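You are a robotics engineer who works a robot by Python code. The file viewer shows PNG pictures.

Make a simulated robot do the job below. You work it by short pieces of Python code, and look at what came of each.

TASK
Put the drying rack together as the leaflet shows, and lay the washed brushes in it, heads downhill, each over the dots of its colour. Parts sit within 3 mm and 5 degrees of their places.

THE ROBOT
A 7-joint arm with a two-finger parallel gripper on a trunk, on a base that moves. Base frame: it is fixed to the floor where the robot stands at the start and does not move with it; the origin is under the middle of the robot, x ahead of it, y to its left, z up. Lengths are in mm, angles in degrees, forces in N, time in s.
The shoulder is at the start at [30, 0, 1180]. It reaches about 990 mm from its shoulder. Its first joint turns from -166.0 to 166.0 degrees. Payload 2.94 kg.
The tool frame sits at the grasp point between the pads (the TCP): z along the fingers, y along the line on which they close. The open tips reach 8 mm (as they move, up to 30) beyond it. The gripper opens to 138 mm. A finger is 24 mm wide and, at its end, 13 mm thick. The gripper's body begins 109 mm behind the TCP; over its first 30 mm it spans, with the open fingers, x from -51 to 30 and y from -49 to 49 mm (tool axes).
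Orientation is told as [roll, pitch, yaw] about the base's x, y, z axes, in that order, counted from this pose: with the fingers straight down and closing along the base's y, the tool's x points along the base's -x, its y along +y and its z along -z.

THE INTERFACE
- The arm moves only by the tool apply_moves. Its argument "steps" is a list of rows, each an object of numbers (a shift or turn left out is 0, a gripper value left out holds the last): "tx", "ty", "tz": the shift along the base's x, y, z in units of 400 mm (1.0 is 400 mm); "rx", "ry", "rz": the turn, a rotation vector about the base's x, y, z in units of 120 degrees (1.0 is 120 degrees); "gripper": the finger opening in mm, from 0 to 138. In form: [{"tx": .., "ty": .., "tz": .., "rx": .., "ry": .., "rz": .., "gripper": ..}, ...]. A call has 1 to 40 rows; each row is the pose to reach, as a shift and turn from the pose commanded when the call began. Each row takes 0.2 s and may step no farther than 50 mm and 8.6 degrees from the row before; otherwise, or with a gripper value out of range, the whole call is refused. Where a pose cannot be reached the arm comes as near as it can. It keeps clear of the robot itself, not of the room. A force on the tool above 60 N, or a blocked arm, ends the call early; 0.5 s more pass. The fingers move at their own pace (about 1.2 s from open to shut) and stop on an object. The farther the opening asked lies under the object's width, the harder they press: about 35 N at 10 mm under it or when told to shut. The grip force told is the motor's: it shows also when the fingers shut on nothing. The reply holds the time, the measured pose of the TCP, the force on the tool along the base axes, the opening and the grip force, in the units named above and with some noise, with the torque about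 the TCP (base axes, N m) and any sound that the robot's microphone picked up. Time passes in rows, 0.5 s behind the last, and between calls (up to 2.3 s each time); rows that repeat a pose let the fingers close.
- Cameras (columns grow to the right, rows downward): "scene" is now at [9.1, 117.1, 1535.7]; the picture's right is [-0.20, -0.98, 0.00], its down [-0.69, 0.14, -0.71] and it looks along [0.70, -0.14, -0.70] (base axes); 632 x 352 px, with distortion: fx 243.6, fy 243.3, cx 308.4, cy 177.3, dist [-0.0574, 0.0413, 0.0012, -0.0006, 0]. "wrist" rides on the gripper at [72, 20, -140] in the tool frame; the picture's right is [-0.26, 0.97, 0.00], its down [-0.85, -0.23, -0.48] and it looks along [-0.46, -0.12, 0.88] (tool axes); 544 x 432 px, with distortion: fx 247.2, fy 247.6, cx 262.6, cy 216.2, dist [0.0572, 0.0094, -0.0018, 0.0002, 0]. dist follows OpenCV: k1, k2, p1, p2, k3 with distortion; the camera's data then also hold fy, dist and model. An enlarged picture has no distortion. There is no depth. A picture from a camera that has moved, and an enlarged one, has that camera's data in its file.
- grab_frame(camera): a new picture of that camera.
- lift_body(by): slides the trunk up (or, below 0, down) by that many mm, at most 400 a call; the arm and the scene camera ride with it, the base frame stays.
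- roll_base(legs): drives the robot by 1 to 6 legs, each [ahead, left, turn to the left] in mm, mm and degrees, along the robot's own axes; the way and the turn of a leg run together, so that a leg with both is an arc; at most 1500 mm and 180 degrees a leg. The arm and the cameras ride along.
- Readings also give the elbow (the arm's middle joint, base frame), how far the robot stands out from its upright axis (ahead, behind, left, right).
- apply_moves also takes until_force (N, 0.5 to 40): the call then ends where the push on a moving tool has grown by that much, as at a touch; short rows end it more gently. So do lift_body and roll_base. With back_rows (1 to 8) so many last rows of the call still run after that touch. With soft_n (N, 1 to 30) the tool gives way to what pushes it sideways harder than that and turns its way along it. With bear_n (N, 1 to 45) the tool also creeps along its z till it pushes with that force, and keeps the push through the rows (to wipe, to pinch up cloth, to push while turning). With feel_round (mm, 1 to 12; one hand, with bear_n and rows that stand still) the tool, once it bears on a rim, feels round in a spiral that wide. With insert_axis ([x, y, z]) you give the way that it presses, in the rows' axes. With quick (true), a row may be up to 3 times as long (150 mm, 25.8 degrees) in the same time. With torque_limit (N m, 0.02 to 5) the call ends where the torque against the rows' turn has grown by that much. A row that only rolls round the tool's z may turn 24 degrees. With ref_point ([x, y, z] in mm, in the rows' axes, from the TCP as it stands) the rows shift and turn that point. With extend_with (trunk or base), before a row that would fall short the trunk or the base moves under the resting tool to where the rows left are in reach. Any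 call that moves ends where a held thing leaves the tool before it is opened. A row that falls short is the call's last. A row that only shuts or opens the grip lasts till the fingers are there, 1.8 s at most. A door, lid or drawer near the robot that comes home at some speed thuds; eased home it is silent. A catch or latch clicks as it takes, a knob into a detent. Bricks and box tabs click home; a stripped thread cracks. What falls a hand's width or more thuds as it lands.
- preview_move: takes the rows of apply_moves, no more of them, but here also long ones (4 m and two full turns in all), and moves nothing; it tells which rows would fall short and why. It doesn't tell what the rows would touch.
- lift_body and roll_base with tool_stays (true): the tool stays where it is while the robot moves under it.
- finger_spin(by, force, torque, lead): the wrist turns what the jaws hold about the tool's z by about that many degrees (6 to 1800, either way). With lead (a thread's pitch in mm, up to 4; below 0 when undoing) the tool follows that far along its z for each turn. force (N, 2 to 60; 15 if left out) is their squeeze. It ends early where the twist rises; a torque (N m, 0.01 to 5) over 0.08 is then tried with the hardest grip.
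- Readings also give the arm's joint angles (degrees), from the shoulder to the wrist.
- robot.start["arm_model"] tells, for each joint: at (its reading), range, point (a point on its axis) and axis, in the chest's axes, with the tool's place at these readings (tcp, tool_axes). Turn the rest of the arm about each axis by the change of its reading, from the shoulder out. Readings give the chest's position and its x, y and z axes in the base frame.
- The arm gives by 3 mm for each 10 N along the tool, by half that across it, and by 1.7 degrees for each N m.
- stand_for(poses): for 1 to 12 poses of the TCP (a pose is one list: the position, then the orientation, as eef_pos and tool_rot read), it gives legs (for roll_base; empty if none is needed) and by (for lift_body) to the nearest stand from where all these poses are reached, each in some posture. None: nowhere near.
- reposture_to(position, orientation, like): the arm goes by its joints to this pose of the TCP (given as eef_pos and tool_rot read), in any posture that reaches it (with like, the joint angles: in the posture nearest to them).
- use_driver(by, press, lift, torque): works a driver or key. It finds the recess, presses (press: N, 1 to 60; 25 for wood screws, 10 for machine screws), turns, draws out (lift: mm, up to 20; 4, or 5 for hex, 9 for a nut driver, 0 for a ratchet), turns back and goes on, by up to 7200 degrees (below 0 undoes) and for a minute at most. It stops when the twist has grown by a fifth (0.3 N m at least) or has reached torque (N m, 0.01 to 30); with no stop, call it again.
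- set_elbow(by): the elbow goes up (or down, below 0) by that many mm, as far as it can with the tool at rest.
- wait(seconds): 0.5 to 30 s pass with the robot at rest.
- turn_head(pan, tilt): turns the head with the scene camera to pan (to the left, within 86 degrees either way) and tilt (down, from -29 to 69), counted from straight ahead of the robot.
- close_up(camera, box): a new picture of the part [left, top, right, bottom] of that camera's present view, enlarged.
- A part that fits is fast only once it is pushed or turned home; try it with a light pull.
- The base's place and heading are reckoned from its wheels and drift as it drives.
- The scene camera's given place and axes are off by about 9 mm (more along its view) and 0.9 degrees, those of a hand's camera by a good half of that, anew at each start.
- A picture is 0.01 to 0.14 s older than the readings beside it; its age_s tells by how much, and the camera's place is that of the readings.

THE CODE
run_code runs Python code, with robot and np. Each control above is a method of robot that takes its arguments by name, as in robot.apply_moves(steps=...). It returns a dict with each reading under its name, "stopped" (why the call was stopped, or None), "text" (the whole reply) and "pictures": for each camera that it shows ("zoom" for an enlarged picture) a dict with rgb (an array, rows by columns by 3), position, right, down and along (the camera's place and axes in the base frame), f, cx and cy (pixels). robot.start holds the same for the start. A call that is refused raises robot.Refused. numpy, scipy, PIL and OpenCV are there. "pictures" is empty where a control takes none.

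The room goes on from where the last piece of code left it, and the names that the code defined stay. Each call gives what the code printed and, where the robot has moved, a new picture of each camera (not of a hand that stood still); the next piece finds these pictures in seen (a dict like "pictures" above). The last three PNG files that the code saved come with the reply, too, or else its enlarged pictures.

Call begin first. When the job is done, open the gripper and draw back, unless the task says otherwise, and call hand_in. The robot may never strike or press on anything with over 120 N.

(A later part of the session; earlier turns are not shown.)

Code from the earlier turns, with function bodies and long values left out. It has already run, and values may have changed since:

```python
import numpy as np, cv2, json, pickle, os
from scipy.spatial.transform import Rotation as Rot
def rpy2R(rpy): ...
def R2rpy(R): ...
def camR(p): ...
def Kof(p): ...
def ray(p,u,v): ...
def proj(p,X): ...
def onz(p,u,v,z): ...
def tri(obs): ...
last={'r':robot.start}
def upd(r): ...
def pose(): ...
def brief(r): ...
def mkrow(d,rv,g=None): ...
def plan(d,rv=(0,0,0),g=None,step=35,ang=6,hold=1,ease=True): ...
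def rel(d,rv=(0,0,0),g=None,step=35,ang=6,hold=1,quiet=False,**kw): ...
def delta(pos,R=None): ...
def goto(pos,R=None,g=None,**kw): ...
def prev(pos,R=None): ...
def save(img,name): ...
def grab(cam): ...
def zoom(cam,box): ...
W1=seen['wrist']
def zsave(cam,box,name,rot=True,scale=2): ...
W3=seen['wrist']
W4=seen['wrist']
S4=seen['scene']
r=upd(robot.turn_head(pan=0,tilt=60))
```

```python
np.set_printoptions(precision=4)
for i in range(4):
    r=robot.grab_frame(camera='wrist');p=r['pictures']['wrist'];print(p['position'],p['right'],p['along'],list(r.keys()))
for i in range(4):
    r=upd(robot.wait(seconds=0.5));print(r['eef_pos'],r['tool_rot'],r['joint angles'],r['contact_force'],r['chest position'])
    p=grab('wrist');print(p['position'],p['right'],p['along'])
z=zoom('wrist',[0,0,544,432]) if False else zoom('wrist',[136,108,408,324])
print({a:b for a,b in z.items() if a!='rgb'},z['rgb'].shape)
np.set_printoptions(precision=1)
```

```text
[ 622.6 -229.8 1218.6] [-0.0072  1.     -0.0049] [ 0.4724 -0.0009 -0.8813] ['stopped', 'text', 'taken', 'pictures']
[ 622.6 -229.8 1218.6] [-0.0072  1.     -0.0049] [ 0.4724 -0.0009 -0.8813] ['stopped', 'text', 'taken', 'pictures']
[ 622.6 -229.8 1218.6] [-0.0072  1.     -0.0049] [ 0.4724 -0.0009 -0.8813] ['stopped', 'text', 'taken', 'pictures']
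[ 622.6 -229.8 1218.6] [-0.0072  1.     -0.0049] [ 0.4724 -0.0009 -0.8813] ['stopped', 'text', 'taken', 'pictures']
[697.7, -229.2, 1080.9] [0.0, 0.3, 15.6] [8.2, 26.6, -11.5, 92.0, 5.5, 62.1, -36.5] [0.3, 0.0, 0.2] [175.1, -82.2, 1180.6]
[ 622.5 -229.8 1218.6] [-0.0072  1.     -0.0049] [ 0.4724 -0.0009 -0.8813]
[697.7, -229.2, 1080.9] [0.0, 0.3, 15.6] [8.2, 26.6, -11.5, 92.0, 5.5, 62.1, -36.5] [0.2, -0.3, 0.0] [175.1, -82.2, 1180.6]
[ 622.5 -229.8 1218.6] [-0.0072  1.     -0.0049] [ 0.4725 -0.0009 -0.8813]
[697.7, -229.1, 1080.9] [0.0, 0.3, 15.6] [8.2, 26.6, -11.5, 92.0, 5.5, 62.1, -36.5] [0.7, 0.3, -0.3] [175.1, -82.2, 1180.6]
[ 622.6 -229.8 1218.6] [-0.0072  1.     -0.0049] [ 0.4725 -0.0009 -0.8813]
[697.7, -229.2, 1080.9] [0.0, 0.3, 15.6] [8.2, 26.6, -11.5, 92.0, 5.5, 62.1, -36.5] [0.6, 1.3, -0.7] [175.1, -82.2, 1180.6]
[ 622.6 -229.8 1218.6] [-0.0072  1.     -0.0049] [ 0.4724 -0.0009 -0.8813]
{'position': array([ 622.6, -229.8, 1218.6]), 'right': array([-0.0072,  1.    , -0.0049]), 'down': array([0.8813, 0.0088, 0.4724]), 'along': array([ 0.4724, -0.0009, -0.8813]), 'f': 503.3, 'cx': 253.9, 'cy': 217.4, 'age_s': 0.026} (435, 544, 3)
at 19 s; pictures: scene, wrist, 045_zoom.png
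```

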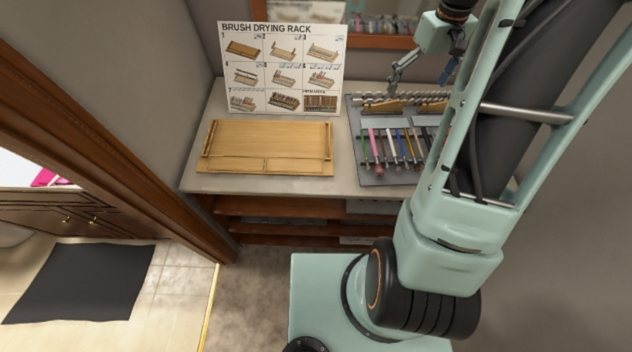

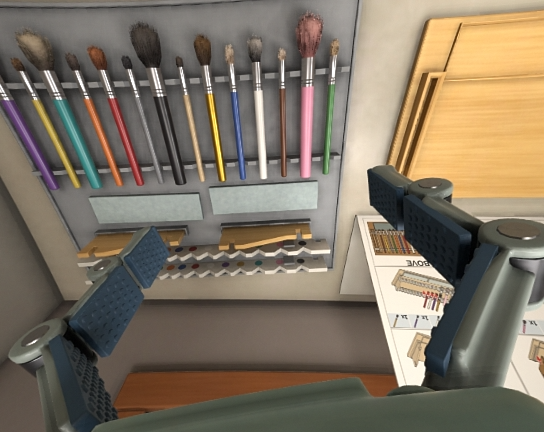

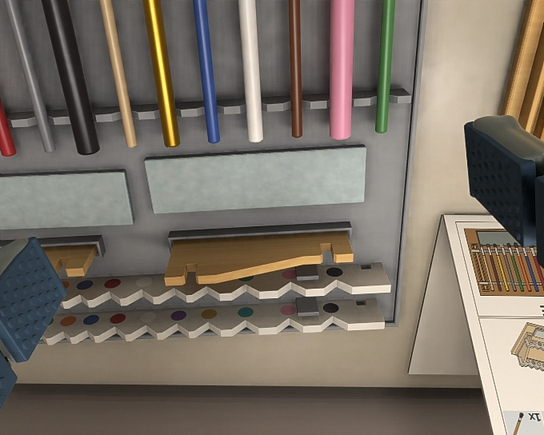

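```python
p0,Rt0=pose();pw=grab('wrist')
Rtc=Rt0.T@camR(pw); ttc=Rt0.T@(pw['position']-p0)
print(np.round(Rtc,4).tolist(),ttc)
def tool_from_pic(p):
    Rc=camR(p);U,_,Vt=np.linalg.svd(Rc);Rc=U@Vt
    Rt=Rc@RtcN.T
    return p['position']-Rt@ttcN,Rt
U,_,Vt=np.linalg.svd(Rtc);RtcN=U@Vt;ttcN=ttc.copy()
def mosaic(cam='wrist',box=(0,0,544,384),nx=3,ny=3,f=740):
    l,t,r_,b=box
    zs=[]
    for j in range(ny):
        for i in range(nx):
            bx=[l+(r_-l)*i/nx-4,t+(b-t)*j/ny-4,l+(r_-l)*(i+1)/nx+4,t+(b-t)*(j+1)/ny+4]
            W_,H_=(544,432) if cam=='wrist' else (632,352)
            bx=[max(0,bx[0]),max(0,bx[1]),min(W_,bx[2]),min(H_,bx[3])]
            zs.append(zoom(cam,bx))
    x0=min((0-z['cx'])/z['f'] for z in zs);x1=max((z['rgb'].shape[1]-1-z['cx'])/z['f'] for z in zs)
    y0=min((0-z['cy'])/z['f'] for z in zs);y1=max((z['rgb'].shape[0]-1-z['cy'])/z['f'] for z in zs)
    Wd,Hd=int((x1-x0)*f)+1,int((y1-y0)*f)+1
    cx,cy=-x0*f,-y0*f
    acc=np.zeros((Hd,Wd,3));ws=np.zeros((Hd,Wd))
    for z in zs:
        s=f/z['f'];M=np.array([[s,0,cx-s*z['cx']],[0,s,cy-s*z['cy']]])
        h,w=z['rgb'].shape[:2]
        wt=np.minimum.outer(np.minimum(np.arange(h),np.arange(h)[::-1]),np.minimum(np.arange(w),np.arange(w)[::-1])).astype(np.float32).clip(0,20)
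        im=cv2.warpAffine(z['rgb'].astype(np.float32),M,(Wd,Hd),flags=cv2.INTER_CUBIC,borderMode=cv2.BORDER_REPLICATE)
        wt=cv2.warpAffine(wt,M,(Wd,Hd))
        acc+=im*wt[...,None];ws+=wt
    out={k:zs[0][k] for k in ('position','right','down','along')}
    out.update(rgb=(acc/np.maximum(ws,1e-6)[...,None]).clip(0,255).astype(np.uint8),f=f,cx=cx,cy=cy,cam=cam)
    return out
def viewpose(T,rpy,d):
    R=rpy2R(rpy);a=R@RtcN[:,2];dn=R@RtcN[:,1]
    dirv=a-0.15*dn;dirv/=np.linalg.norm(dirv)
    c=np.array(T)-dirv*d
    return c-R@ttcN,R
def tilt(yaw,tx,ty):
    return R2rpy(Rot.from_rotvec([tx,ty,0],degrees=True).as_matrix()@rpy2R([0,0,yaw]))
T=[840,130,870]
cal=[(15,0,0,380),(15,0,-25,400),(15,20,-10,400),(15,-20,-10,400),(60,-15,-15,400),(100,-25,-25,400),(100,-5,-15,400),(-30,15,-15,400),(-75,25,-25,400),(-75,5,-15,400),(-120,15,-40,400),(15,0,12,400)]
for c in cal:
    P,R=viewpose(T,tilt(*c[:3]),c[3]);print(c,P,R2rpy(R),np.linalg.norm(P-272*R[:,2]-np.array([205,-82,1180])))
```

```text
[[-0.262, -0.8487, -0.4594], [0.9651, -0.2285, -0.1279], [0.0035, -0.4769, 0.8789]] [  73.2   19.6 -137.3]
(15, 0, 0, 380) [ 786.1  131.7 1089.9] [ 0.  0. 15.] 645.345344895135
(15, 0, -25, 400) [ 684.1  131.8 1060.7] [ -6.9 -24.1  16.5] 441.03027445320305
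(15, 20, -10, 400) [ 739.6   52.3 1081. ] [ 17.1 -14.6  12.8] 513.2715823749661
(15, -20, -10, 400) [ 739.7  211.1 1079.8] [-22.   -4.4  15.8] 640.4225751931745
(60, -15, -15, 400) [ 734.9  149.3 1091.9] [-20.6   5.4  59. ] 574.2505555564388
(100, -25, -25, 400) [ 730.4  172.3 1086.4] [-22.1  28.3  94.4] 567.0608332151032
(100, -5, -15, 400) [ 770.8   90.4 1103. ] [-14.    7.5  99.1] 563.9116700928903
(-30, 15, -15, 400) [ 737.2  113.  1093.1] [ 20.6  -5.4 -31. ] 507.4697633795288
(-75, 25, -25, 400) [ 738.4   87.3 1090.2] [ 31.6  16.8 -70.2] 446.0257264925984
(-75, 5, -15, 400) [ 779.3  169.9 1105.3] [ 15.8   0.9 -74.9] 584.1258716345852
(-120, 15, -40, 400) [ 718.6  109.6 1083.3] [  30.4   31.6 -111.2] 378.0286998370836
(15, 0, 12, 400) [ 830.3  131.8 1116.1] [ 3.1 11.6 15.3] 742.5896267384691
at 19 s; pictures: none, as the robot has not moved
```

```python
def chk(r):
    t=r['text']
    for l in t.split('\n'):
        if not any(l.startswith(k) for k in ('time','eef_pos','tool_rot','contact_force','ft_torque','grip_width','gripper_force','joint angles','elbow','trunk travel','robot x','stands out','chest','head pan','joints allow')): print('  >>',l)
calv=[]
for c in cal[:11]:
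    P,R=viewpose(T,tilt(*c[:3]),c[3])
    r=goto(P,R);chk(r)
    if r['stopped']: break
    upd(robot.wait(seconds=0.5))
    m=mosaic(box=(40,0,520,360),nx=2,ny=2,f=500);calv.append(m)
save(calv[4]['rgb'],'a.png');save(calv[8]['rgb'],'b.png')
```

```text
t 21.9 pos [784.5, 131.4, 1091.6] rot [-0.2, 0.0, 15.1] F [-0.1, -1.2, -0.7] T [0.02, 0.0, -0.03] w 138.3 gf 0.1 stop None
t 24.3 pos [684.4, 130.1, 1059.9] rot [-6.7, -24.0, 16.4] F [0.4, 0.4, -0.5] T [0.01, -0.01, 0.0] w 138.3 gf 0.1 stop None
t 27.5 pos [739.5, 55.3, 1077.9] rot [16.9, -14.8, 12.6] F [-0.7, 0.5, -0.5] T [-0.04, -0.01, 0.02] w 138.3 gf 0.1 stop None
t 30.2 pos [739.2, 208.8, 1080.9] rot [-21.8, -4.3, 15.8] F [0.2, -0.3, -0.5] T [0.02, 0.02, -0.02] w 138.3 gf 0.0 stop None
t 33.1 pos [735.9, 150.3, 1091.7] rot [-21.0, 5.5, 59.1] F [-0.8, 1.2, -0.4] T [-0.01, 0.0, 0.04] w 138.3 gf 0.2 stop None
t 35.9 pos [728.7, 174.0, 1086.2] rot [-21.6, 28.1, 94.6] F [0.4, 0.2, 0.5] T [0.01, 0.03, 0.0] w 138.3 gf 0.1 stop None
t 38.3 pos [770.7, 90.0, 1103.8] rot [-14.5, 7.5, 98.9] F [0.0, 0.3, 0.6] T [0.01, 0.0, -0.01] w 138.3 gf 0.1 stop None
t 44.1 pos [737.9, 110.3, 1092.6] rot [21.0, -5.5, -30.8] F [-0.3, -0.1, -0.4] T [0.0, -0.01, 0.04] w 138.3 gf 0.0 stop None
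t 46.8 pos [738.9, 90.0, 1089.1] rot [31.3, 16.8, -70.3] F [0.9, -0.9, -0.5] T [0.02, 0.02, 0.01] w 138.3 gf 0.0 stop None
t 49.0 pos [778.7, 167.9, 1107.2] rot [15.8, 1.1, -75.1] F [0.3, -0.4, 0.3] T [0.02, 0.01, -0.02] w 138.3 gf 0.0 stop None
t 52.3 pos [717.3, 111.6, 1083.6] rot [30.0, 31.3, -111.3] F [-0.2, -0.2, 0.0] T [0.01, 0.01, -0.03] w 138.3 gf 0.0 stop None
at 53 s; pictures: scene, wrist, a.png, b.png
```

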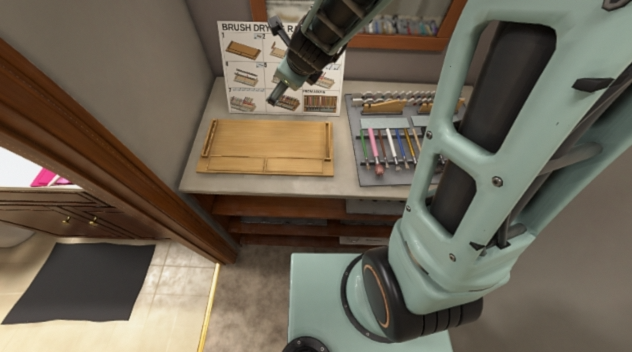

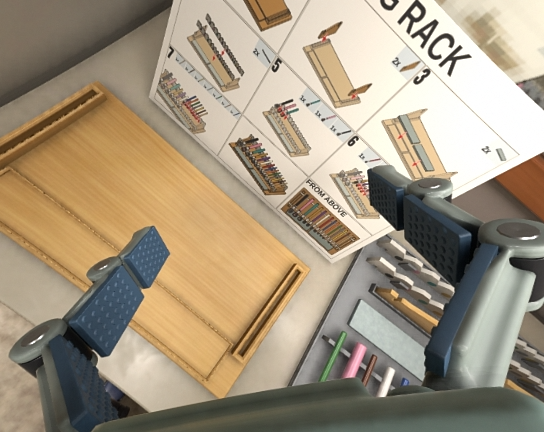

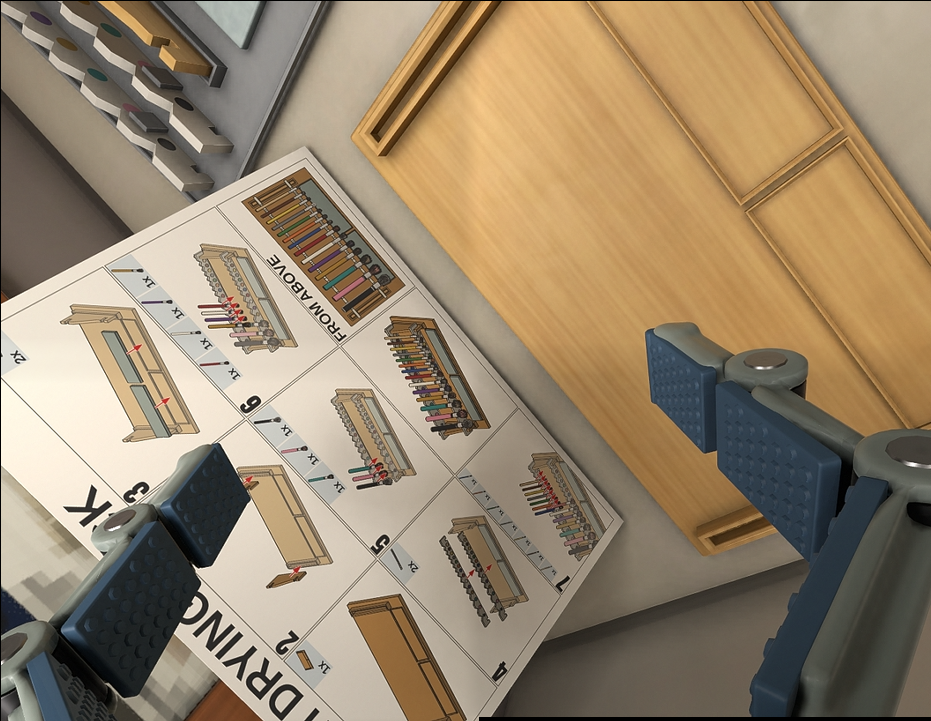

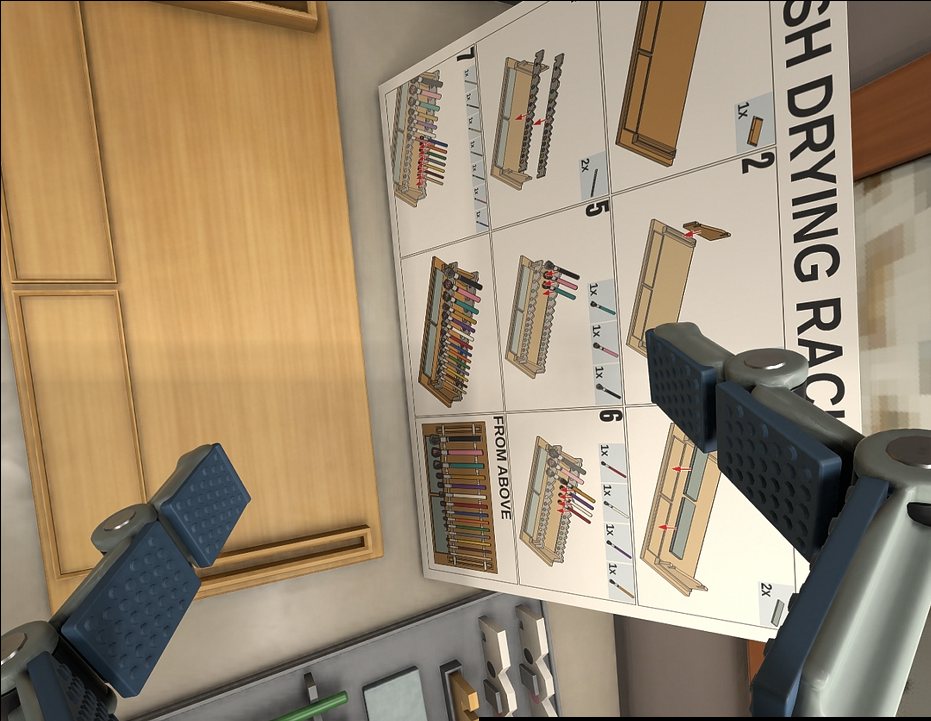

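```python
from scipy.optimize import least_squares
pickle.dump(calv,open('calv.pkl','wb'))
sift=cv2.SIFT_create(4000)
# rectify on rough leaflet plane
O=np.array([805,-60,855.]);eu=np.array([0.03,1,0]);eu/=np.linalg.norm(eu);ev=np.array([0.72,0,0.69]);ev-=eu*(ev@eu);ev/=np.linalg.norm(ev)
sc=2.0
def Hplane(p,O,eu,ev,sc):
    return Kof(p)@camR(p).T@np.stack([eu/sc,ev/sc,O-p['position']],1)
rect=[]
for p in calv:
    H=Hplane(p,O-20*ev,eu,ev,sc)
    g=cv2.warpPerspective(cv2.cvtColor(p['rgb'],cv2.COLOR_RGB2GRAY),H,(900,680),flags=cv2.INTER_CUBIC|cv2.WARP_INVERSE_MAP)
    rect.append((g,H))
ref=1
kd=[sift.detectAndCompute(g,None) for g,_ in rect]
bf=cv2.BFMatcher()
Hs={}
def prep(g):
    g=g.astype(np.float32);m=cv2.GaussianBlur(g,(0,0),8);h=cv2.GaussianBlur(g,(0,0),1.0)
    return np.clip(128+150*(h-m)/(m+20),0,255).astype(np.uint8)
gref=prep(rect[ref][0])
mask=np.zeros_like(gref);mask[50:640,50:830]=255
pts=cv2.goodFeaturesToTrack(gref,400,0.05,14,mask=mask)
obs=[]
for i,(g,H) in enumerate(rect):
    m=bf.knnMatch(kd[ref][1],kd[i][1],k=2);m=[a for a,b in m if a.distance<0.75*b.distance]
    a=np.float32([kd[ref][0][x.queryIdx].pt for x in m]);b=np.float32([kd[i][0][x.trainIdx].pt for x in m])
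    Hh,inl=cv2.findHomography(a,b,cv2.RANSAC,2.0)
    H2=H@Hh
    g2=cv2.warpPerspective(cv2.cvtColor(calv[i]['rgb'],cv2.COLOR_RGB2GRAY),H2,(900,680),flags=cv2.INTER_CUBIC|cv2.WARP_INVERSE_MAP)
    g2=prep(g2)
    q,st,err=cv2.calcOpticalFlowPyrLK(gref,g2,pts,None,winSize=(25,25),maxLevel=0)
    ok=[]
    for j in range(len(pts)):
        if not st[j] or np.linalg.norm(q[j]-pts[j])>2: continue
        A=cv2.getRectSubPix(gref,(25,25),tuple(map(float,pts[j,0]))).astype(float);B=cv2.getRectSubPix(g2,(25,25),tuple(map(float,q[j,0]))).astype(float)
        if np.corrcoef(A.ravel(),B.ravel())[0,1]>0.9:
            uv=cv2.perspectiveTransform(q[j:j+1].astype(float),H2)[0,0];obs.append((i,j,*uv));ok.append(j)
    print(i,inl.sum(),len(ok))
obs=np.array(obs)
cnt=np.bincount(obs[:,1].astype(int),minlength=len(pts));obs=obs[cnt[obs[:,1].astype(int)]>=4]
# planar model: points = intersection of ref ray with plane
tp=[tool_from_pic(p) for p in calv]
refuv=cv2.perspectiveTransform(pts.astype(float),rect[ref][1])[:,0]
def resid(x,free=False):
    Rm=RtcN@Rot.from_rotvec(x[:3],degrees=True).as_matrix();tm=ttcN+x[3:6]
    fs=1+x[9]/100 if len(x)>9 else 1
    cams=[(P+R@tm,R@Rm) for P,R in tp]
    n=np.cross(eu,ev)+x[6]*eu/57+x[7]*ev/57;n/=np.linalg.norm(n);o=O+n*x[8]
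    p=calv[ref];c,Rc=cams[ref]
    d=np.c_[(refuv[:,0]-p['cx'])/(p['f']*fs),(refuv[:,1]-p['cy'])/(p['f']*fs),np.ones(len(refuv))]@Rc.T
    X=c+d*(((o-c)@n)/(d@n))[:,None]
    out=[]
    for i,p in enumerate(calv):
        s=obs[obs[:,0]==i];c,Rc=cams[i]
        Y=(X[s[:,1].astype(int)]-c)@Rc
        out.append(np.c_[Y[:,0]/Y[:,2]*p['f']*fs+p['cx'],Y[:,1]/Y[:,2]*p['f']*fs+p['cy']]-s[:,2:])
    return out if free else np.concatenate(out).ravel()
np.set_printoptions(precision=3)
for n in (9,10):
    s=least_squares(resid,np.zeros(n),loss='soft_l1',f_scale=0.5);print(s.x,np.sqrt(np.mean(s.fun**2)))
    for o in resid(s.x,True): print('  ',o.mean(0),o.std(0))
np.set_printoptions(precision=1)
```

```text
0 693 266
1 4000 340
2 905 304
3 877 288
4 857 282
5 893 290
6 582 286
7 866 285
8 735 276
9 563 284
10 795 268
[  0.113   0.283   0.285  14.777   4.657 -34.705   0.807  16.631  35.612] 1.1135716648476865
   [-0.352 -1.132] [0.586 0.5  ]
   [ 0. -0.] [0. 0.]
   [-1.3   -0.352] [0.484 0.337]
   [-2.789 -0.759] [0.307 0.201]
   [-0.999  1.825] [0.484 0.593]
   [-0.355 -1.257] [0.432 0.675]
   [-1.131 -1.013] [0.533 0.868]
   [0.244 0.417] [0.148 0.207]
   [-0.491  0.815] [0.262 0.462]
   [0.326 0.554] [0.573 0.528]
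   [-0.988  0.552] [0.23 0.48]
[  0.137   0.278   0.295  14.334   4.567 -34.396   0.817  16.7    35.754  -0.247] 1.1153004304945675
   [-0.348 -1.155] [0.552 0.526]
   [ 0. -0.] [0. 0.]
   [-1.302 -0.359] [0.471 0.359]
   [-2.776 -0.763] [0.305 0.188]
   [-0.992  1.818] [0.506 0.585]
   [-0.349 -1.272] [0.466 0.713]
   [-1.136 -1.057] [0.576 0.943]
   [0.247 0.412] [0.126 0.192]
   [-0.491  0.796] [0.233 0.383]
   [0.34  0.502] [0.593 0.45 ]
   [-0.985  0.54 ] [0.225 0.445]
at 53 s; pictures: none, as the robot has not moved
```

```python
more=[([740,120,1080],[0,0,-40]),([700,120,1090],[0,-20,15]),([800,120,1000],[0,-20,15]),([620,130,1170],[0,-25,15]),([760,260,1060],[0,-20,15]),([760,0,1060],[0,-20,15]),([790,140,1000],[0,0,15]),([700,140,1150],[0,0,15])]
for P,rp in more:
    r=goto(P,rp);chk(r)
    if r['stopped']: break
    upd(robot.wait(seconds=0.5))
    m=mosaic(box=(40,0,520,360),nx=2,ny=2,f=500);m['r']={k:v for k,v in last['r'].items() if k!='pictures'};calv.append(m)
tp=[tool_from_pic(p) for p in calv]
obs=list(map(tuple,obs))
for i in range(11,len(calv)):
    p=calv[i];H=Hplane(p,O-20*ev,eu,ev,sc)
    g=cv2.warpPerspective(cv2.cvtColor(p['rgb'],cv2.COLOR_RGB2GRAY),H,(900,680),flags=cv2.INTER_CUBIC|cv2.WARP_INVERSE_MAP)
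    k=sift.detectAndCompute(g,None)
    m=bf.knnMatch(kd[ref][1],k[1],k=2);m=[a for a,b in m if a.distance<0.75*b.distance]
    a=np.float32([kd[ref][0][x.queryIdx].pt for x in m]);b=np.float32([k[0][x.trainIdx].pt for x in m])
    Hh,inl=cv2.findHomography(a,b,cv2.RANSAC,2.0)
    H2=H@Hh
    g2=prep(cv2.warpPerspective(cv2.cvtColor(calv[i]['rgb'],cv2.COLOR_RGB2GRAY),H2,(900,680),flags=cv2.INTER_CUBIC|cv2.WARP_INVERSE_MAP))
    q,st,err=cv2.calcOpticalFlowPyrLK(gref,g2,pts,None,winSize=(25,25),maxLevel=0)
    n=0
    for j in range(len(pts)):
        if not st[j] or np.linalg.norm(q[j]-pts[j])>2: continue
        A=cv2.getRectSubPix(gref,(25,25),tuple(map(float,pts[j,0]))).astype(float);B=cv2.getRectSubPix(g2,(25,25),tuple(map(float,q[j,0]))).astype(float)
        if np.corrcoef(A.ravel(),B.ravel())[0,1]>0.9:
            uv=cv2.perspectiveTransform(q[j:j+1].astype(float),H2)[0,0];obs.append((i,j,*uv));n+=1
    print(i,inl.sum(),n)
obs=np.array(obs)
np.set_printoptions(precision=3)
for n in (9,10):
    s=least_squares(resid,np.zeros(n),loss='soft_l1',f_scale=1.5);print(s.x,np.sqrt(np.mean(s.fun**2)))
for o in resid(s.x,True): print('  ',o.mean(0),o.std(0))
np.set_printoptions(precision=1)
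```

```text
t 56.7 pos [740.9, 119.1, 1078.6] rot [0.2, 0.4, -40.0] F [-0.2, 0.0, 0.0] T [-0.01, -0.01, 0.0] w 138.3 gf 0.1 stop None
t 60.1 pos [700.3, 120.3, 1091.2] rot [-0.1, -20.2, 15.2] F [1.5, 0.3, 0.5] T [-0.04, -0.03, 0.02] w 138.3 gf 0.2 stop None
t 62.5 pos [798.1, 121.5, 997.3] rot [-0.2, -20.1, 15.0] F [0.1, -0.2, 0.2] T [0.01, -0.02, -0.01] w 138.3 gf 0.0 stop None
t 66.8 pos [620.8, 129.0, 1172.8] rot [-0.1, -24.7, 15.0] F [0.6, 0.4, -0.8] T [-0.05, -0.01, 0.01] w 138.3 gf 0.0 stop None
t 69.6 pos [760.4, 259.7, 1059.0] rot [0.0, -20.1, 14.9] F [0.6, 0.1, -0.2] T [0.0, 0.03, -0.01] w 138.3 gf 0.0 stop None
t 72.6 pos [760.5, -0.5, 1060.6] rot [0.1, -20.2, 15.0] F [0.9, -0.2, 0.9] T [-0.03, -0.01, 0.03] w 138.3 gf 0.1 stop None
t 75.0 pos [790.0, 138.4, 998.6] rot [0.1, 0.2, 14.9] F [0.2, -0.5, 0.0] T [0.02, 0.02, -0.02] w 138.3 gf 0.1 stop None
t 77.6 pos [701.2, 141.8, 1151.9] rot [0.1, 0.1, 14.9] F [-0.8, 0.7, 0.2] T [0.0, -0.02, 0.0] w 138.3 gf 0.0 stop None
numpy/lib/_function_base_impl.py:3065: RuntimeWarning: invalid value encountered in divide
  c /= stddev[:, None]
numpy/lib/_function_base_impl.py:3066: RuntimeWarning: invalid value encountered in divide
  c /= stddev[None, :]
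11 559 219
12 1100 307
13 475 215
14 699 308
15 703 246
16 728 227
17 388 189
18 748 306
[ 0.265 -0.04   0.48  -0.696  2.356  4.225  0.444 16.535 33.155] 1.2657319217630267
[ 0.259 -0.042  0.481 -0.523  2.418  3.977  0.438 16.496 33.074  0.113] 1.266185170153216
   [-0.833 -0.545] [0.353 0.191]
   [ 0. -0.] [0. 0.]
   [-1.897 -0.337] [0.316 0.262]
   [-2.97  -0.937] [0.167 0.106]
   [-1.188  1.593] [0.266 0.437]
   [-0.901 -1.784] [0.374 0.363]
   [-1.183 -1.552] [0.613 0.677]
   [-0.236  0.353] [0.144 0.271]
   [-0.601  1.158] [0.385 0.408]
   [-0.016  0.084] [0.498 0.184]
   [-0.79   0.371] [0.321 0.123]
   [-1.663  2.002] [0.4   0.685]
   [-0.55   0.137] [0.196 0.15 ]
   [0.865 0.489] [0.595 0.465]
   [-1.366  1.236] [0.264 0.214]
   [-2.403  2.286] [0.276 0.119]
   [-1.048  1.115] [0.464 0.209]
   [-0.063 -0.314] [0.279 0.332]
   [-1.764 -0.33 ] [0.138 0.182]
at 78 s; pictures: scene, wrist, 160_zoom.png, 161_zoom.png, 162_zoom.png
```

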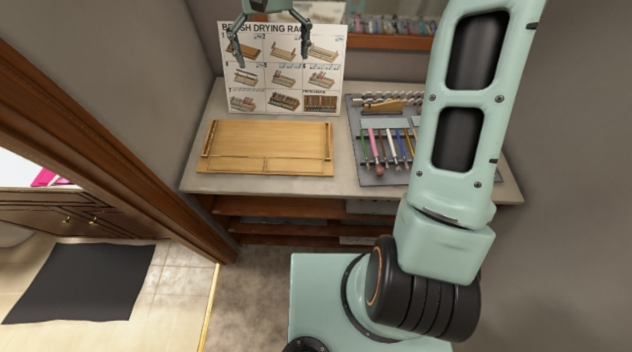

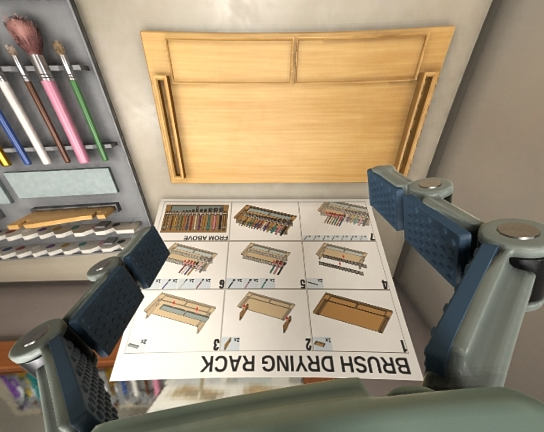

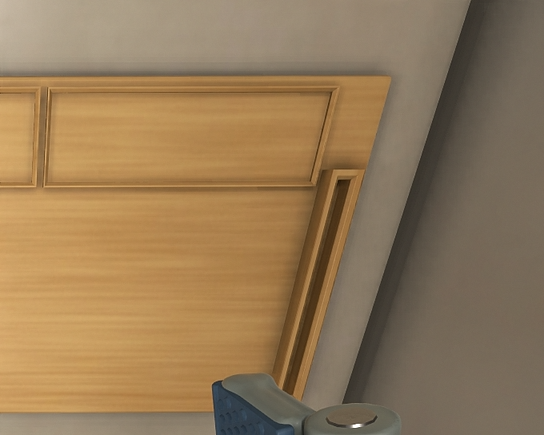

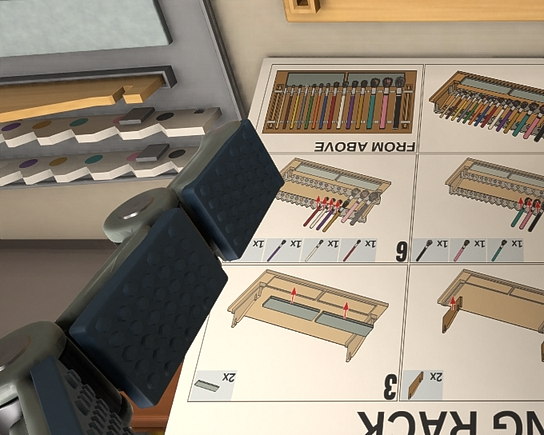

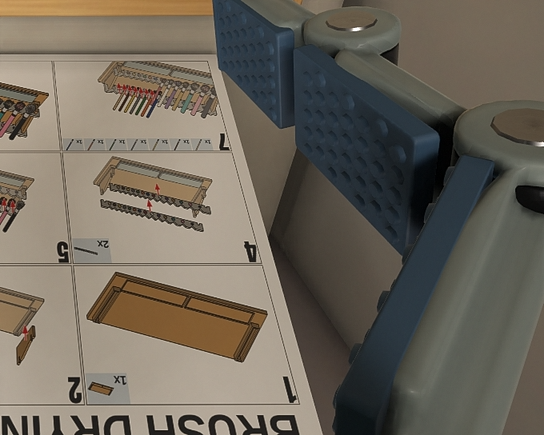

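```python
x9=s.x[:9].copy()
NV=len(calv)
def resid2(x,free=False):
    Rm=RtcN@Rot.from_rotvec(x[:3],degrees=True).as_matrix();tm=ttcN+x[3:6]
    e=x[9:].reshape(NV,6)
    cams=[]
    for (P,R),ee in zip(tp,e):
        R2=Rot.from_rotvec(ee[3:],degrees=True).as_matrix()@R
        cams.append((P+ee[:3]+R2@tm,R2@Rm))
    n=np.cross(eu,ev)+x[6]*eu/57+x[7]*ev/57;n/=np.linalg.norm(n);o=O+n*x[8]
    p=calv[ref];c,Rc=cams[ref]
    d=np.c_[(refuv[:,0]-p['cx'])/(p['f']),(refuv[:,1]-p['cy'])/(p['f']),np.ones(len(refuv))]@Rc.T
    X=c+d*(((o-c)@n)/(d@n))[:,None]
    out=[]
    for i,p in enumerate(calv):
        s=obs[obs[:,0]==i];c,Rc=cams[i]
        Y=(X[s[:,1].astype(int)]-c)@Rc
        out.append(np.c_[Y[:,0]/Y[:,2]*p['f']+p['cx'],Y[:,1]/Y[:,2]*p['f']+p['cy']]-s[:,2:])
    if free: return out,X
    return np.r_[np.concatenate(out).ravel()/0.4,(e/np.array([.8,.8,.8,.1,.1,.1])).ravel()]
s2=least_squares(resid2,np.r_[x9,np.zeros(NV*6)])
np.set_printoptions(precision=2)
print(s2.x[:9]);C=np.linalg.inv(s2.jac.T@s2.jac);print(np.sqrt(np.diag(C))[:9])
o,XL=resid2(s2.x,True)
for i in range(NV): print(i,tp[i][0],s2.x[9:].reshape(NV,6)[i],o[i].std(0))
print(ttcN+s2.x[3:6])
np.set_printoptions(precision=1)
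```

```text
[ 0.19 -0.11  0.58 -0.02  2.54  4.38  0.69 16.51 35.11]
[0.03 0.04 0.09 0.42 0.28 1.14 0.06 0.03 0.8 ]
0 [ 785.73  132.01 1092.43] [-0.71  0.19  0.37 -0.02 -0.02  0.07] [0.04 0.08]
1 [ 684.66  130.93 1061.08] [-0.41  0.34 -0.3   0.08  0.02  0.09] [0. 0.]
2 [ 739.68   54.92 1081.73] [ 0.13 -0.69 -0.81 -0.03  0.06  0.  ] [0.04 0.07]
3 [ 739.88  211.01 1082.24] [-0.59 -0.43  0.02 -0.08  0.04 -0.08] [0.05 0.06]
4 [ 734.87  150.88 1092.58] [-0.14  1.13  0.94 -0.   -0.1   0.02] [0.05 0.06]
5 [ 727.94  174.5  1086.77] [-0.13 -0.37  0.61 -0.02  0.09  0.  ] [0.06 0.05]
6 [ 770.55   91.46 1104.35] [-0.16 -1.31  1.    0.01  0.03  0.05] [0.07 0.06]
7 [ 737.84  111.44 1094.48] [ 0.16  0.13 -0.27  0.04 -0.03  0.02] [0.07 0.08]
8 [ 738.62   89.01 1091.04] [ 0.03 -0.28 -0.28 -0.02  0.06 -0.05] [0.07 0.08]
9 [ 778.89  167.48 1108.14] [ 0.54  0.18 -0.32  0.1  -0.01 -0.  ] [0.08 0.09]
10 [ 717.75  109.43 1084.13] [-0.77  0.38 -0.29 -0.02 -0.02  0.01] [0.07 0.1 ]
11 [ 742.82  119.48 1081.29] [ 0.12 -0.49 -0.45 -0.05 -0.08 -0.07] [0.05 0.08]
12 [ 700.46  119.37 1092.61] [ 0.01  0.75 -0.21 -0.04  0.03 -0.06] [0.03 0.05]
13 [ 799.85  120.07 1000.12] [-0.51  1.05  0.49  0.   -0.01  0.02] [0.05 0.08]
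14 [ 620.65  129.02 1175.03] [ 1.02 -0.45 -0.16 -0.02 -0.03 -0.  ] [0.04 0.06]
15 [ 760.08  259.35 1059.35] [ 0.97 -0.56  0.77  0.01 -0.03  0.06] [0.05 0.07]
16 [ 760.39   -0.   1062.  ] [ 0.51 -0.45 -0.17 -0.03 -0.03  0.01] [0.04 0.08]
17 [ 791.14  138.5  1000.88] [ 0.28  0.92 -0.63  0.04  0.03 -0.05] [0.05 0.07]
18 [ 702.28  142.31 1152.54] [-0.34 -0.04 -0.31 -0.06  0.   -0.05] [0.04 0.06]
[  73.19   22.15 -132.94]
at 78 s; pictures: none, as the robot has not moved
```

```python
RtcC=RtcN@Rot.from_rotvec(s2.x[:3],degrees=True).as_matrix();ttcC=ttcN+s2.x[3:6]
def fix(p):
    if p.get('fixed'): return p
    P,R=tool_from_pic(p);q=dict(p);Rc=R@RtcC
    q.update(position=P+R@ttcC,right=Rc[:,0],down=Rc[:,1],along=Rc[:,2],fixed=True,tcp=P,Rt=R);return q
def shot(box=(0,0,544,384),nx=3,ny=3,f=740):
    m=fix(mosaic('wrist',box,nx,ny,f));m['w']=last['r']['grip_width'];return m
def zshot(box): 
    m=fix(zoom('wrist',box));m['w']=last['r']['grip_width'];return m
def draw(p,segs=(),pts=(),name='a.png',crop=None,scale=1,rot=False,col=(255,0,0)):
    im=p['rgb'];x0=y0=0
    if crop is not None:
        x0,y0,x1,y1=[int(c) for c in crop];x0=max(x0,0);y0=max(y0,0);im=im[y0:y1,x0:x1]
    im=cv2.resize(np.ascontiguousarray(im),None,fx=scale,fy=scale,interpolation=cv2.INTER_CUBIC)
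    T=lambda X:((proj(p,X)-[x0,y0]+0.5)*scale-0.5)
    for s_ in segs:
        uv=T(s_)
        for a,b in zip(uv[:-1],uv[1:]):
            cv2.line(im,tuple(int(v) for v in np.round(a*16)),tuple(int(v) for v in np.round(b*16)),col,1,cv2.LINE_AA,4)
    if len(pts):
        for a in T(pts): cv2.circle(im,tuple(int(v) for v in np.round(a*16)),40,(0,255,0),1,cv2.LINE_AA,4)
    if rot: im=im[::-1,::-1]
    if name: save(im,name)
    return im
def toolpts(p,X): return p['tcp']+np.array(X,float)@p['Rt'].T
r=goto([690,185,1010],[0,0,15]);upd(robot.wait(seconds=0.5))
B1=shot();
w=B1['w']/2
draw(B1,[toolpts(B1,[[-12,s_*w,-20],[-12,s_*w,8],[12,s_*w,8],[12,s_*w,-20]]) for s_ in (1,-1)],name='a.png')
```

```text
t 80.2 pos [687.3, 185.6, 1010.4] rot [0.1, 0.2, 15.6] F [0.5, -0.2, -0.1] T [-0.04, -0.01, -0.01] w 138.3 gf 0.0 stop None
at 81 s; pictures: scene, wrist, a.png
```

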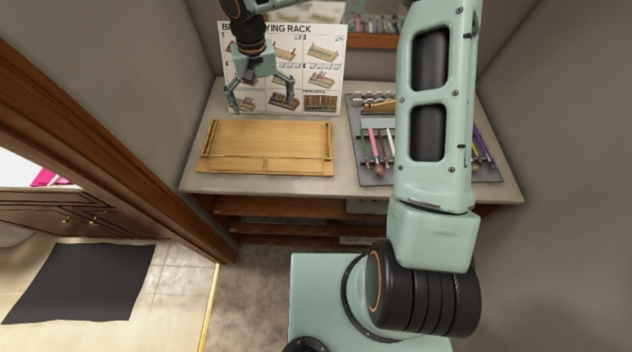

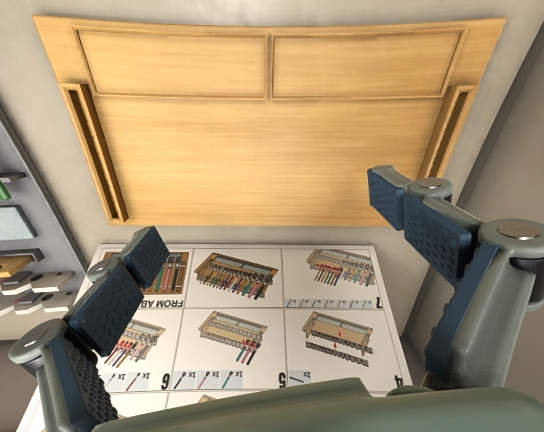

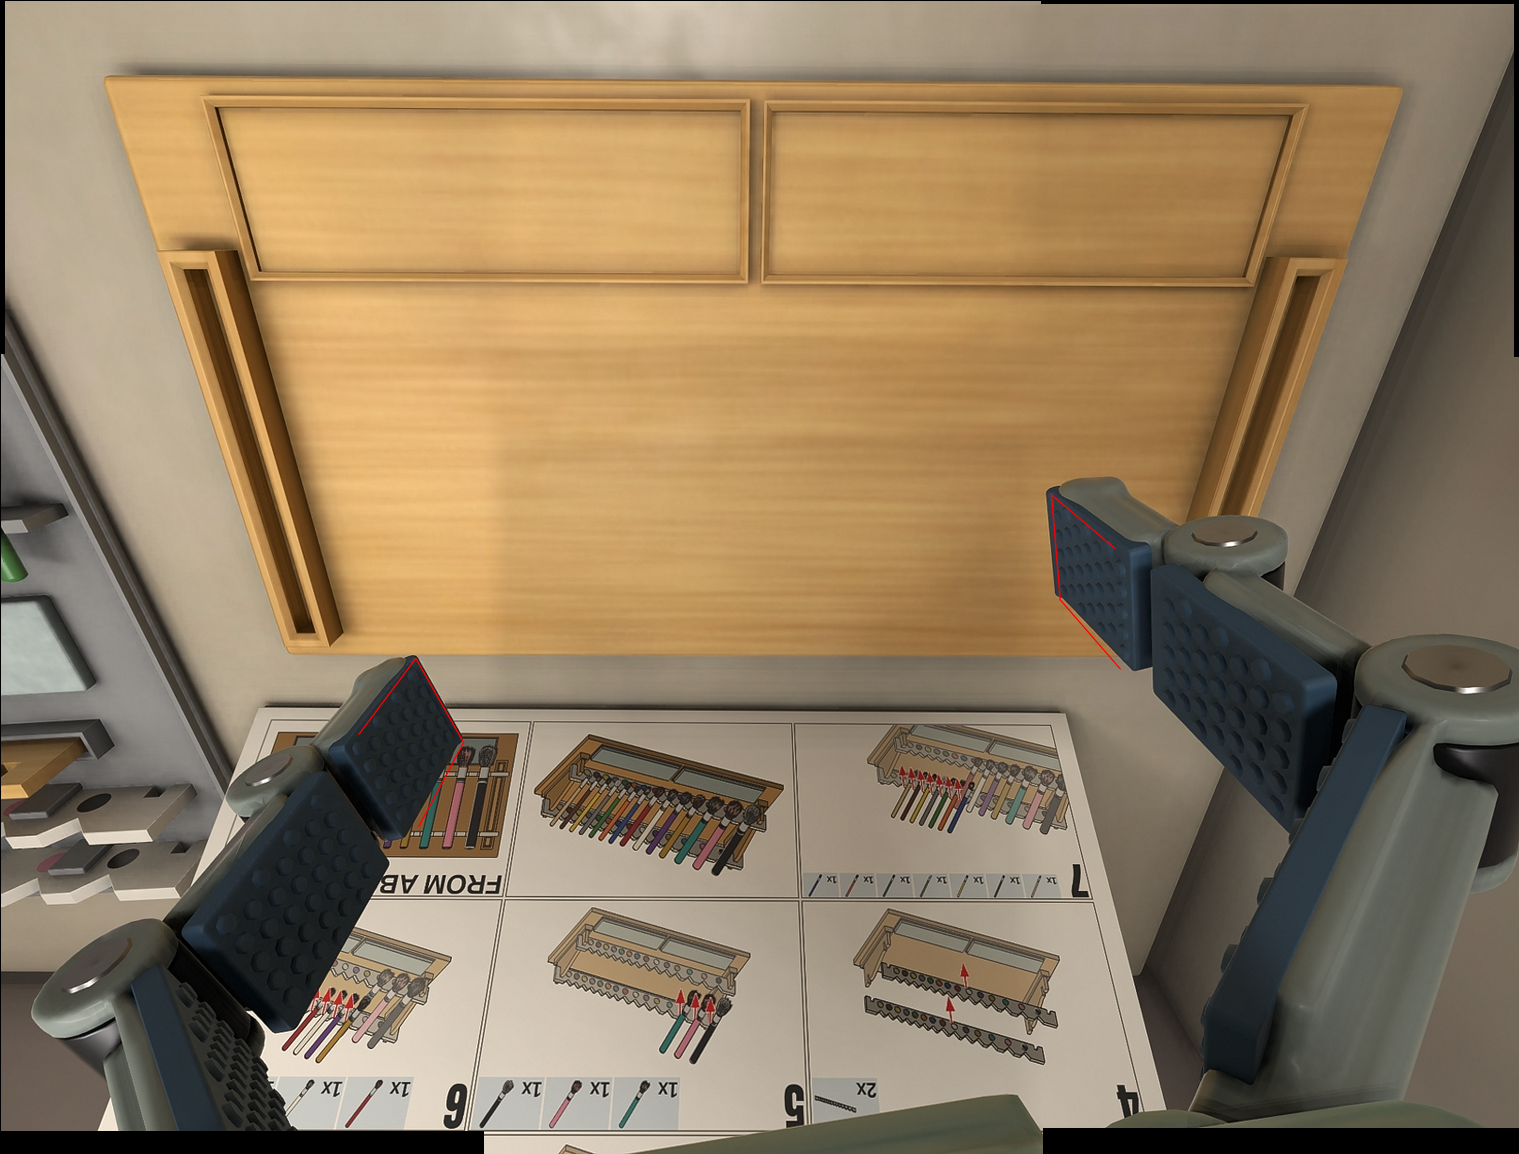

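```python
def grip(g,n=2,quiet=False):
    r=upd(robot.apply_moves(steps=[dict(gripper=float(g))]*n))
    if not quiet: brief(r)
    return r
FG={}
ims=[]
for g in (90,60,40,25,12,0):
    grip(g);upd(robot.wait(seconds=0.5))
    z=zshot([170,130,390,305]);FG[g]=z;ims.append(z['rgb'][:430])
save(np.vstack([np.hstack(ims[:3]),np.hstack(ims[3:])]),'a.png')
grip(20)
S=grab('scene');u,v=proj(S,pose()[0])[0]
zs=zsave('scene',[u-53,v-45,u+53,v+15],'b.png',rot=False)
```

```text
t 81.7 pos [687.4, 185.6, 1010.6] rot [0.1, 0.1, 15.6] F [-0.2, 0.2, 0.4] T [-0.03, 0.04, 0.0] w 89.9 gf 0.0 stop None
t 83.2 pos [687.4, 185.6, 1010.6] rot [0.1, 0.1, 15.6] F [-1.4, -0.4, -0.5] T [-0.01, 0.01, 0.01] w 60.0 gf 0.0 stop None
t 84.5 pos [687.4, 185.6, 1010.6] rot [0.1, 0.1, 15.6] F [-0.6, 0.2, 0.9] T [0.02, 0.0, 0.01] w 40.1 gf 0.2 stop None
t 85.8 pos [687.4, 185.6, 1010.6] rot [0.1, 0.1, 15.6] F [0.5, 0.2, 0.2] T [-0.04, -0.02, 0.0] w 25.3 gf 0.0 stop None
t 87.1 pos [687.4, 185.6, 1010.6] rot [0.1, 0.1, 15.6] F [0.1, 0.1, 0.7] T [-0.02, -0.04, 0.01] w 12.0 gf 0.0 stop None
t 88.4 pos [687.4, 185.6, 1010.6] rot [0.1, 0.1, 15.6] F [0.3, -0.2, 0.2] T [-0.04, -0.04, 0.01] w 0.2 gf 26.3 stop None
t 89.7 pos [687.4, 185.6, 1010.6] rot [0.1, 0.1, 15.6] F [0.0, 0.2, 0.6] T [0.01, -0.02, -0.02] w 20.1 gf 0.1 stop None
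at 90 s; pictures: scene, wrist, a.png, b.png
```

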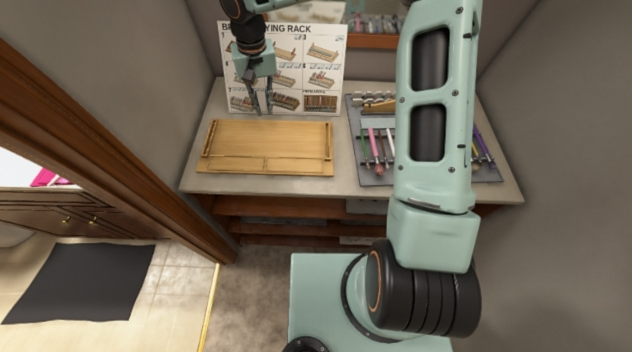

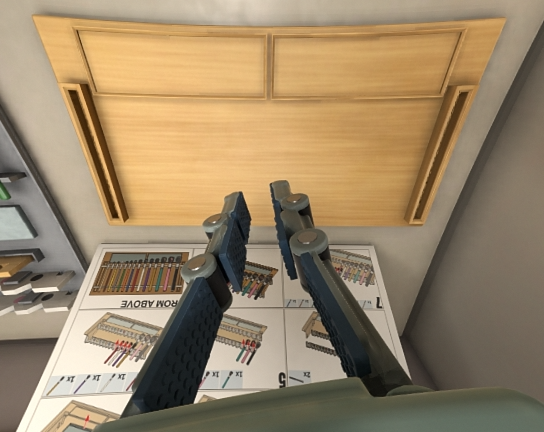

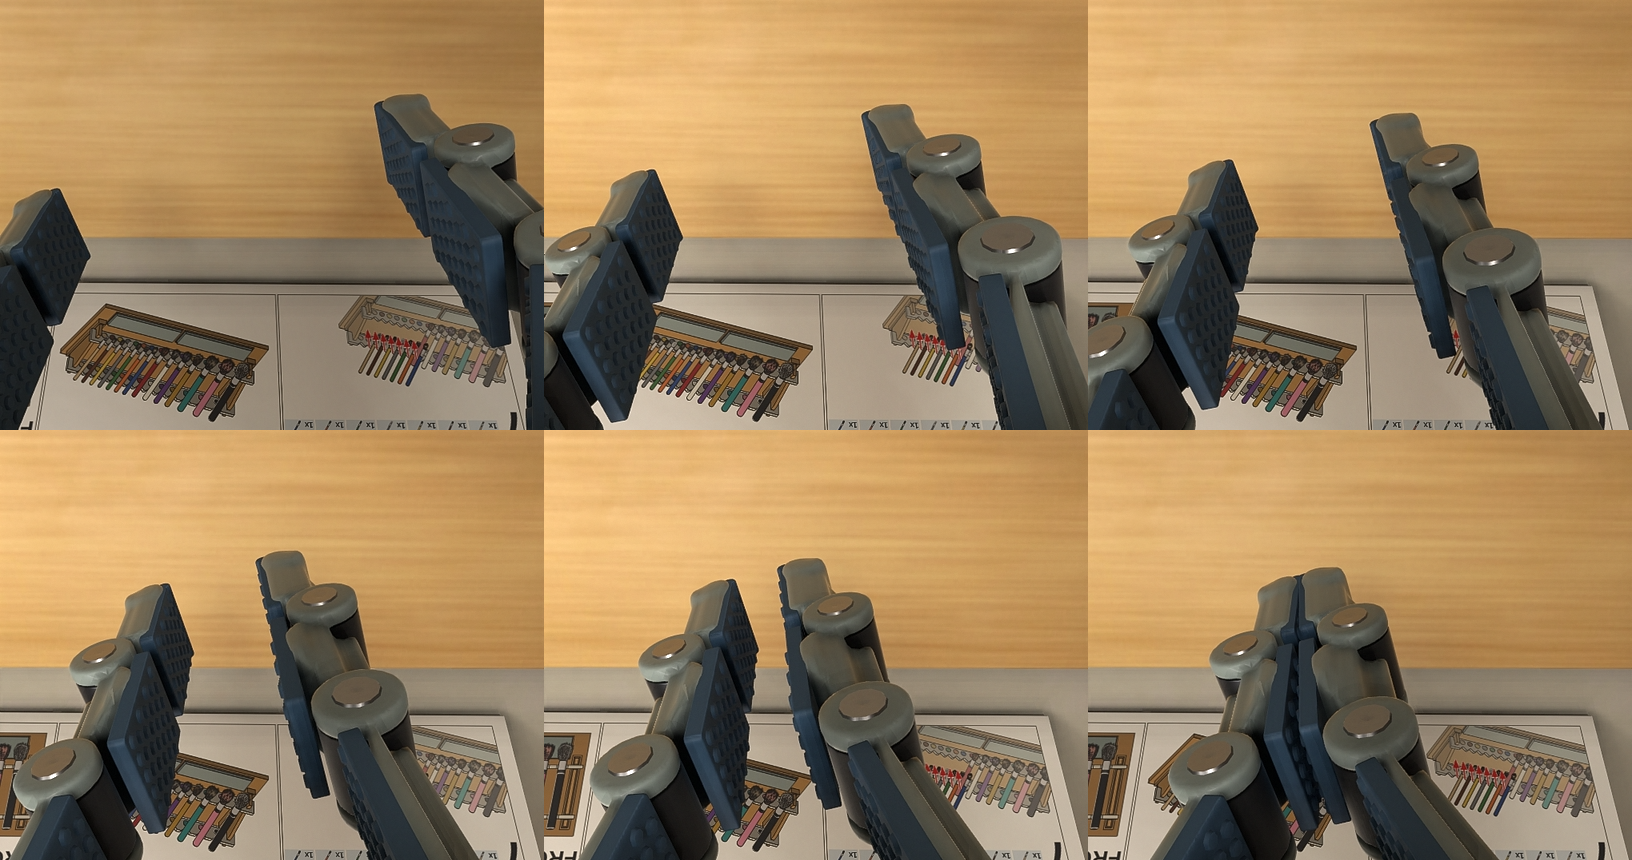

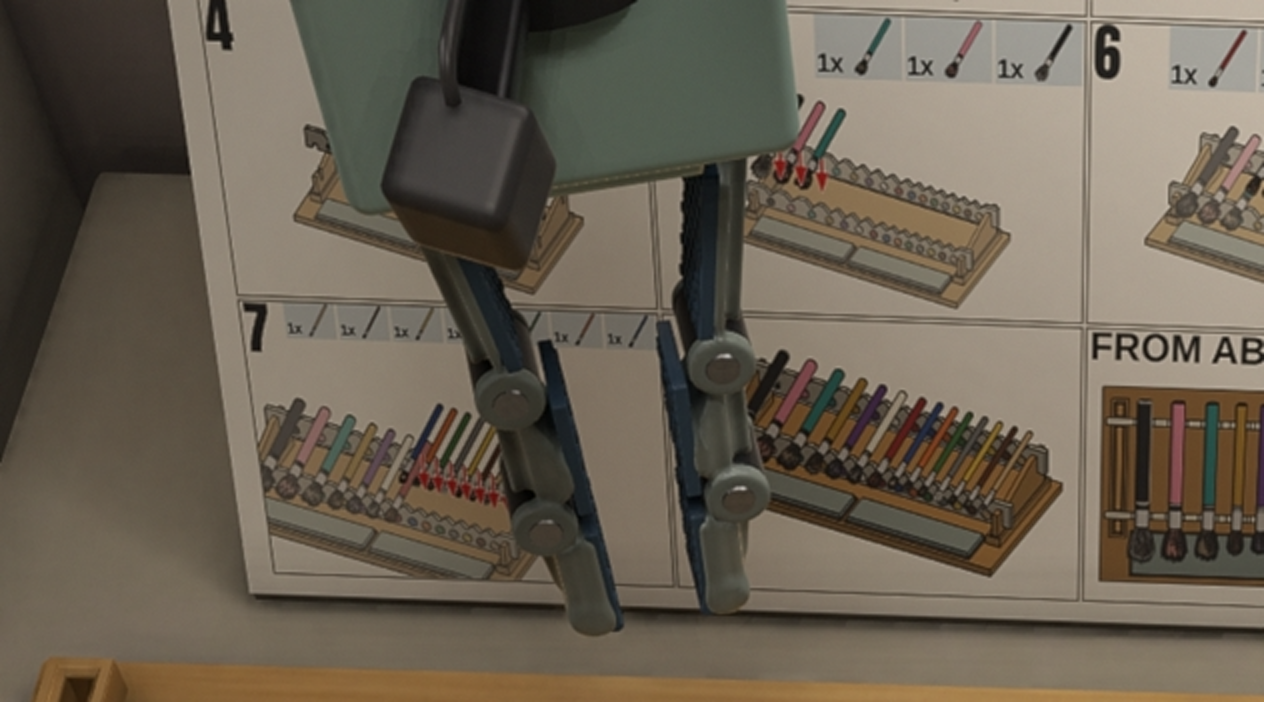

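```python
def ontool(p,u,v,axis,val):
    r=p['Rt'].T@ray(p,u,v);c=p['Rt'].T@(p['position']-p['tcp'])
    return c+r*(val-c[axis])/r[axis]
for g,l,r_ in [(90,(60,190),(375,104)),(60,(108,171),(318,113)),(40,(142,161),(283,121)),(25,(168,155),(257,130)),(12,(189,150),(234,137)),(0,(211,145),(211,145))]:
    print(g,ontool(FG[g],*l,0,12),ontool(FG[g],*r_,0,12))
print(ontool(B1,416,657,0,12),ontool(B1,1048,492,0,12),ontool(B1,463,741,0,-12),ontool(B1,1057,596,0,-12))
grip(138)
r=goto([690,20,1000],[0,0,15]);upd(robot.wait(seconds=0.5))
B2=shot();save(B2['rgb'],'a.png')
r=goto([690,300,1000],[0,0,15]);upd(robot.wait(seconds=0.5));chk(r)
B3=shot();save(B3['rgb'],'b.png')
```

```text
90 [ 12.  -45.2  24.6] [12.  45.2 26.9]
60 [ 12.  -31.6  29.5] [12.  30.2 31.3]
40 [ 12.  -21.3  30.3] [12.  20.3 32.3]
25 [ 12.  -13.4  29.6] [12.  12.7 30.7]
12 [12.  -7.1 29.2] [12.  6. 30.]
0 [12.  -0.7 28.5] [12.  -0.7 28.5]
[ 12.  -69.2   8.4] [12.  69.1  9.4] [-12.  -69.4   8.5] [-12.   69.2   9.6]
t 91.3 pos [687.4, 185.6, 1010.6] rot [0.1, 0.1, 15.6] F [-0.3, 0.1, 0.6] T [0.0, -0.02, 0.04] w 137.8 gf 0.2 stop None
t 93.3 pos [690.2, 19.4, 998.4] rot [0.0, -0.1, 14.7] F [0.1, -0.1, 0.2] T [0.02, -0.02, -0.03] w 137.8 gf 0.0 stop None
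t 96.6 pos [689.9, 299.0, 1000.5] rot [-0.1, -0.1, 14.7] F [-0.3, -0.4, 0.0] T [-0.01, -0.01, 0.03] w 137.8 gf 0.0 stop None
at 97 s; pictures: scene, wrist, a.png, b.png
```

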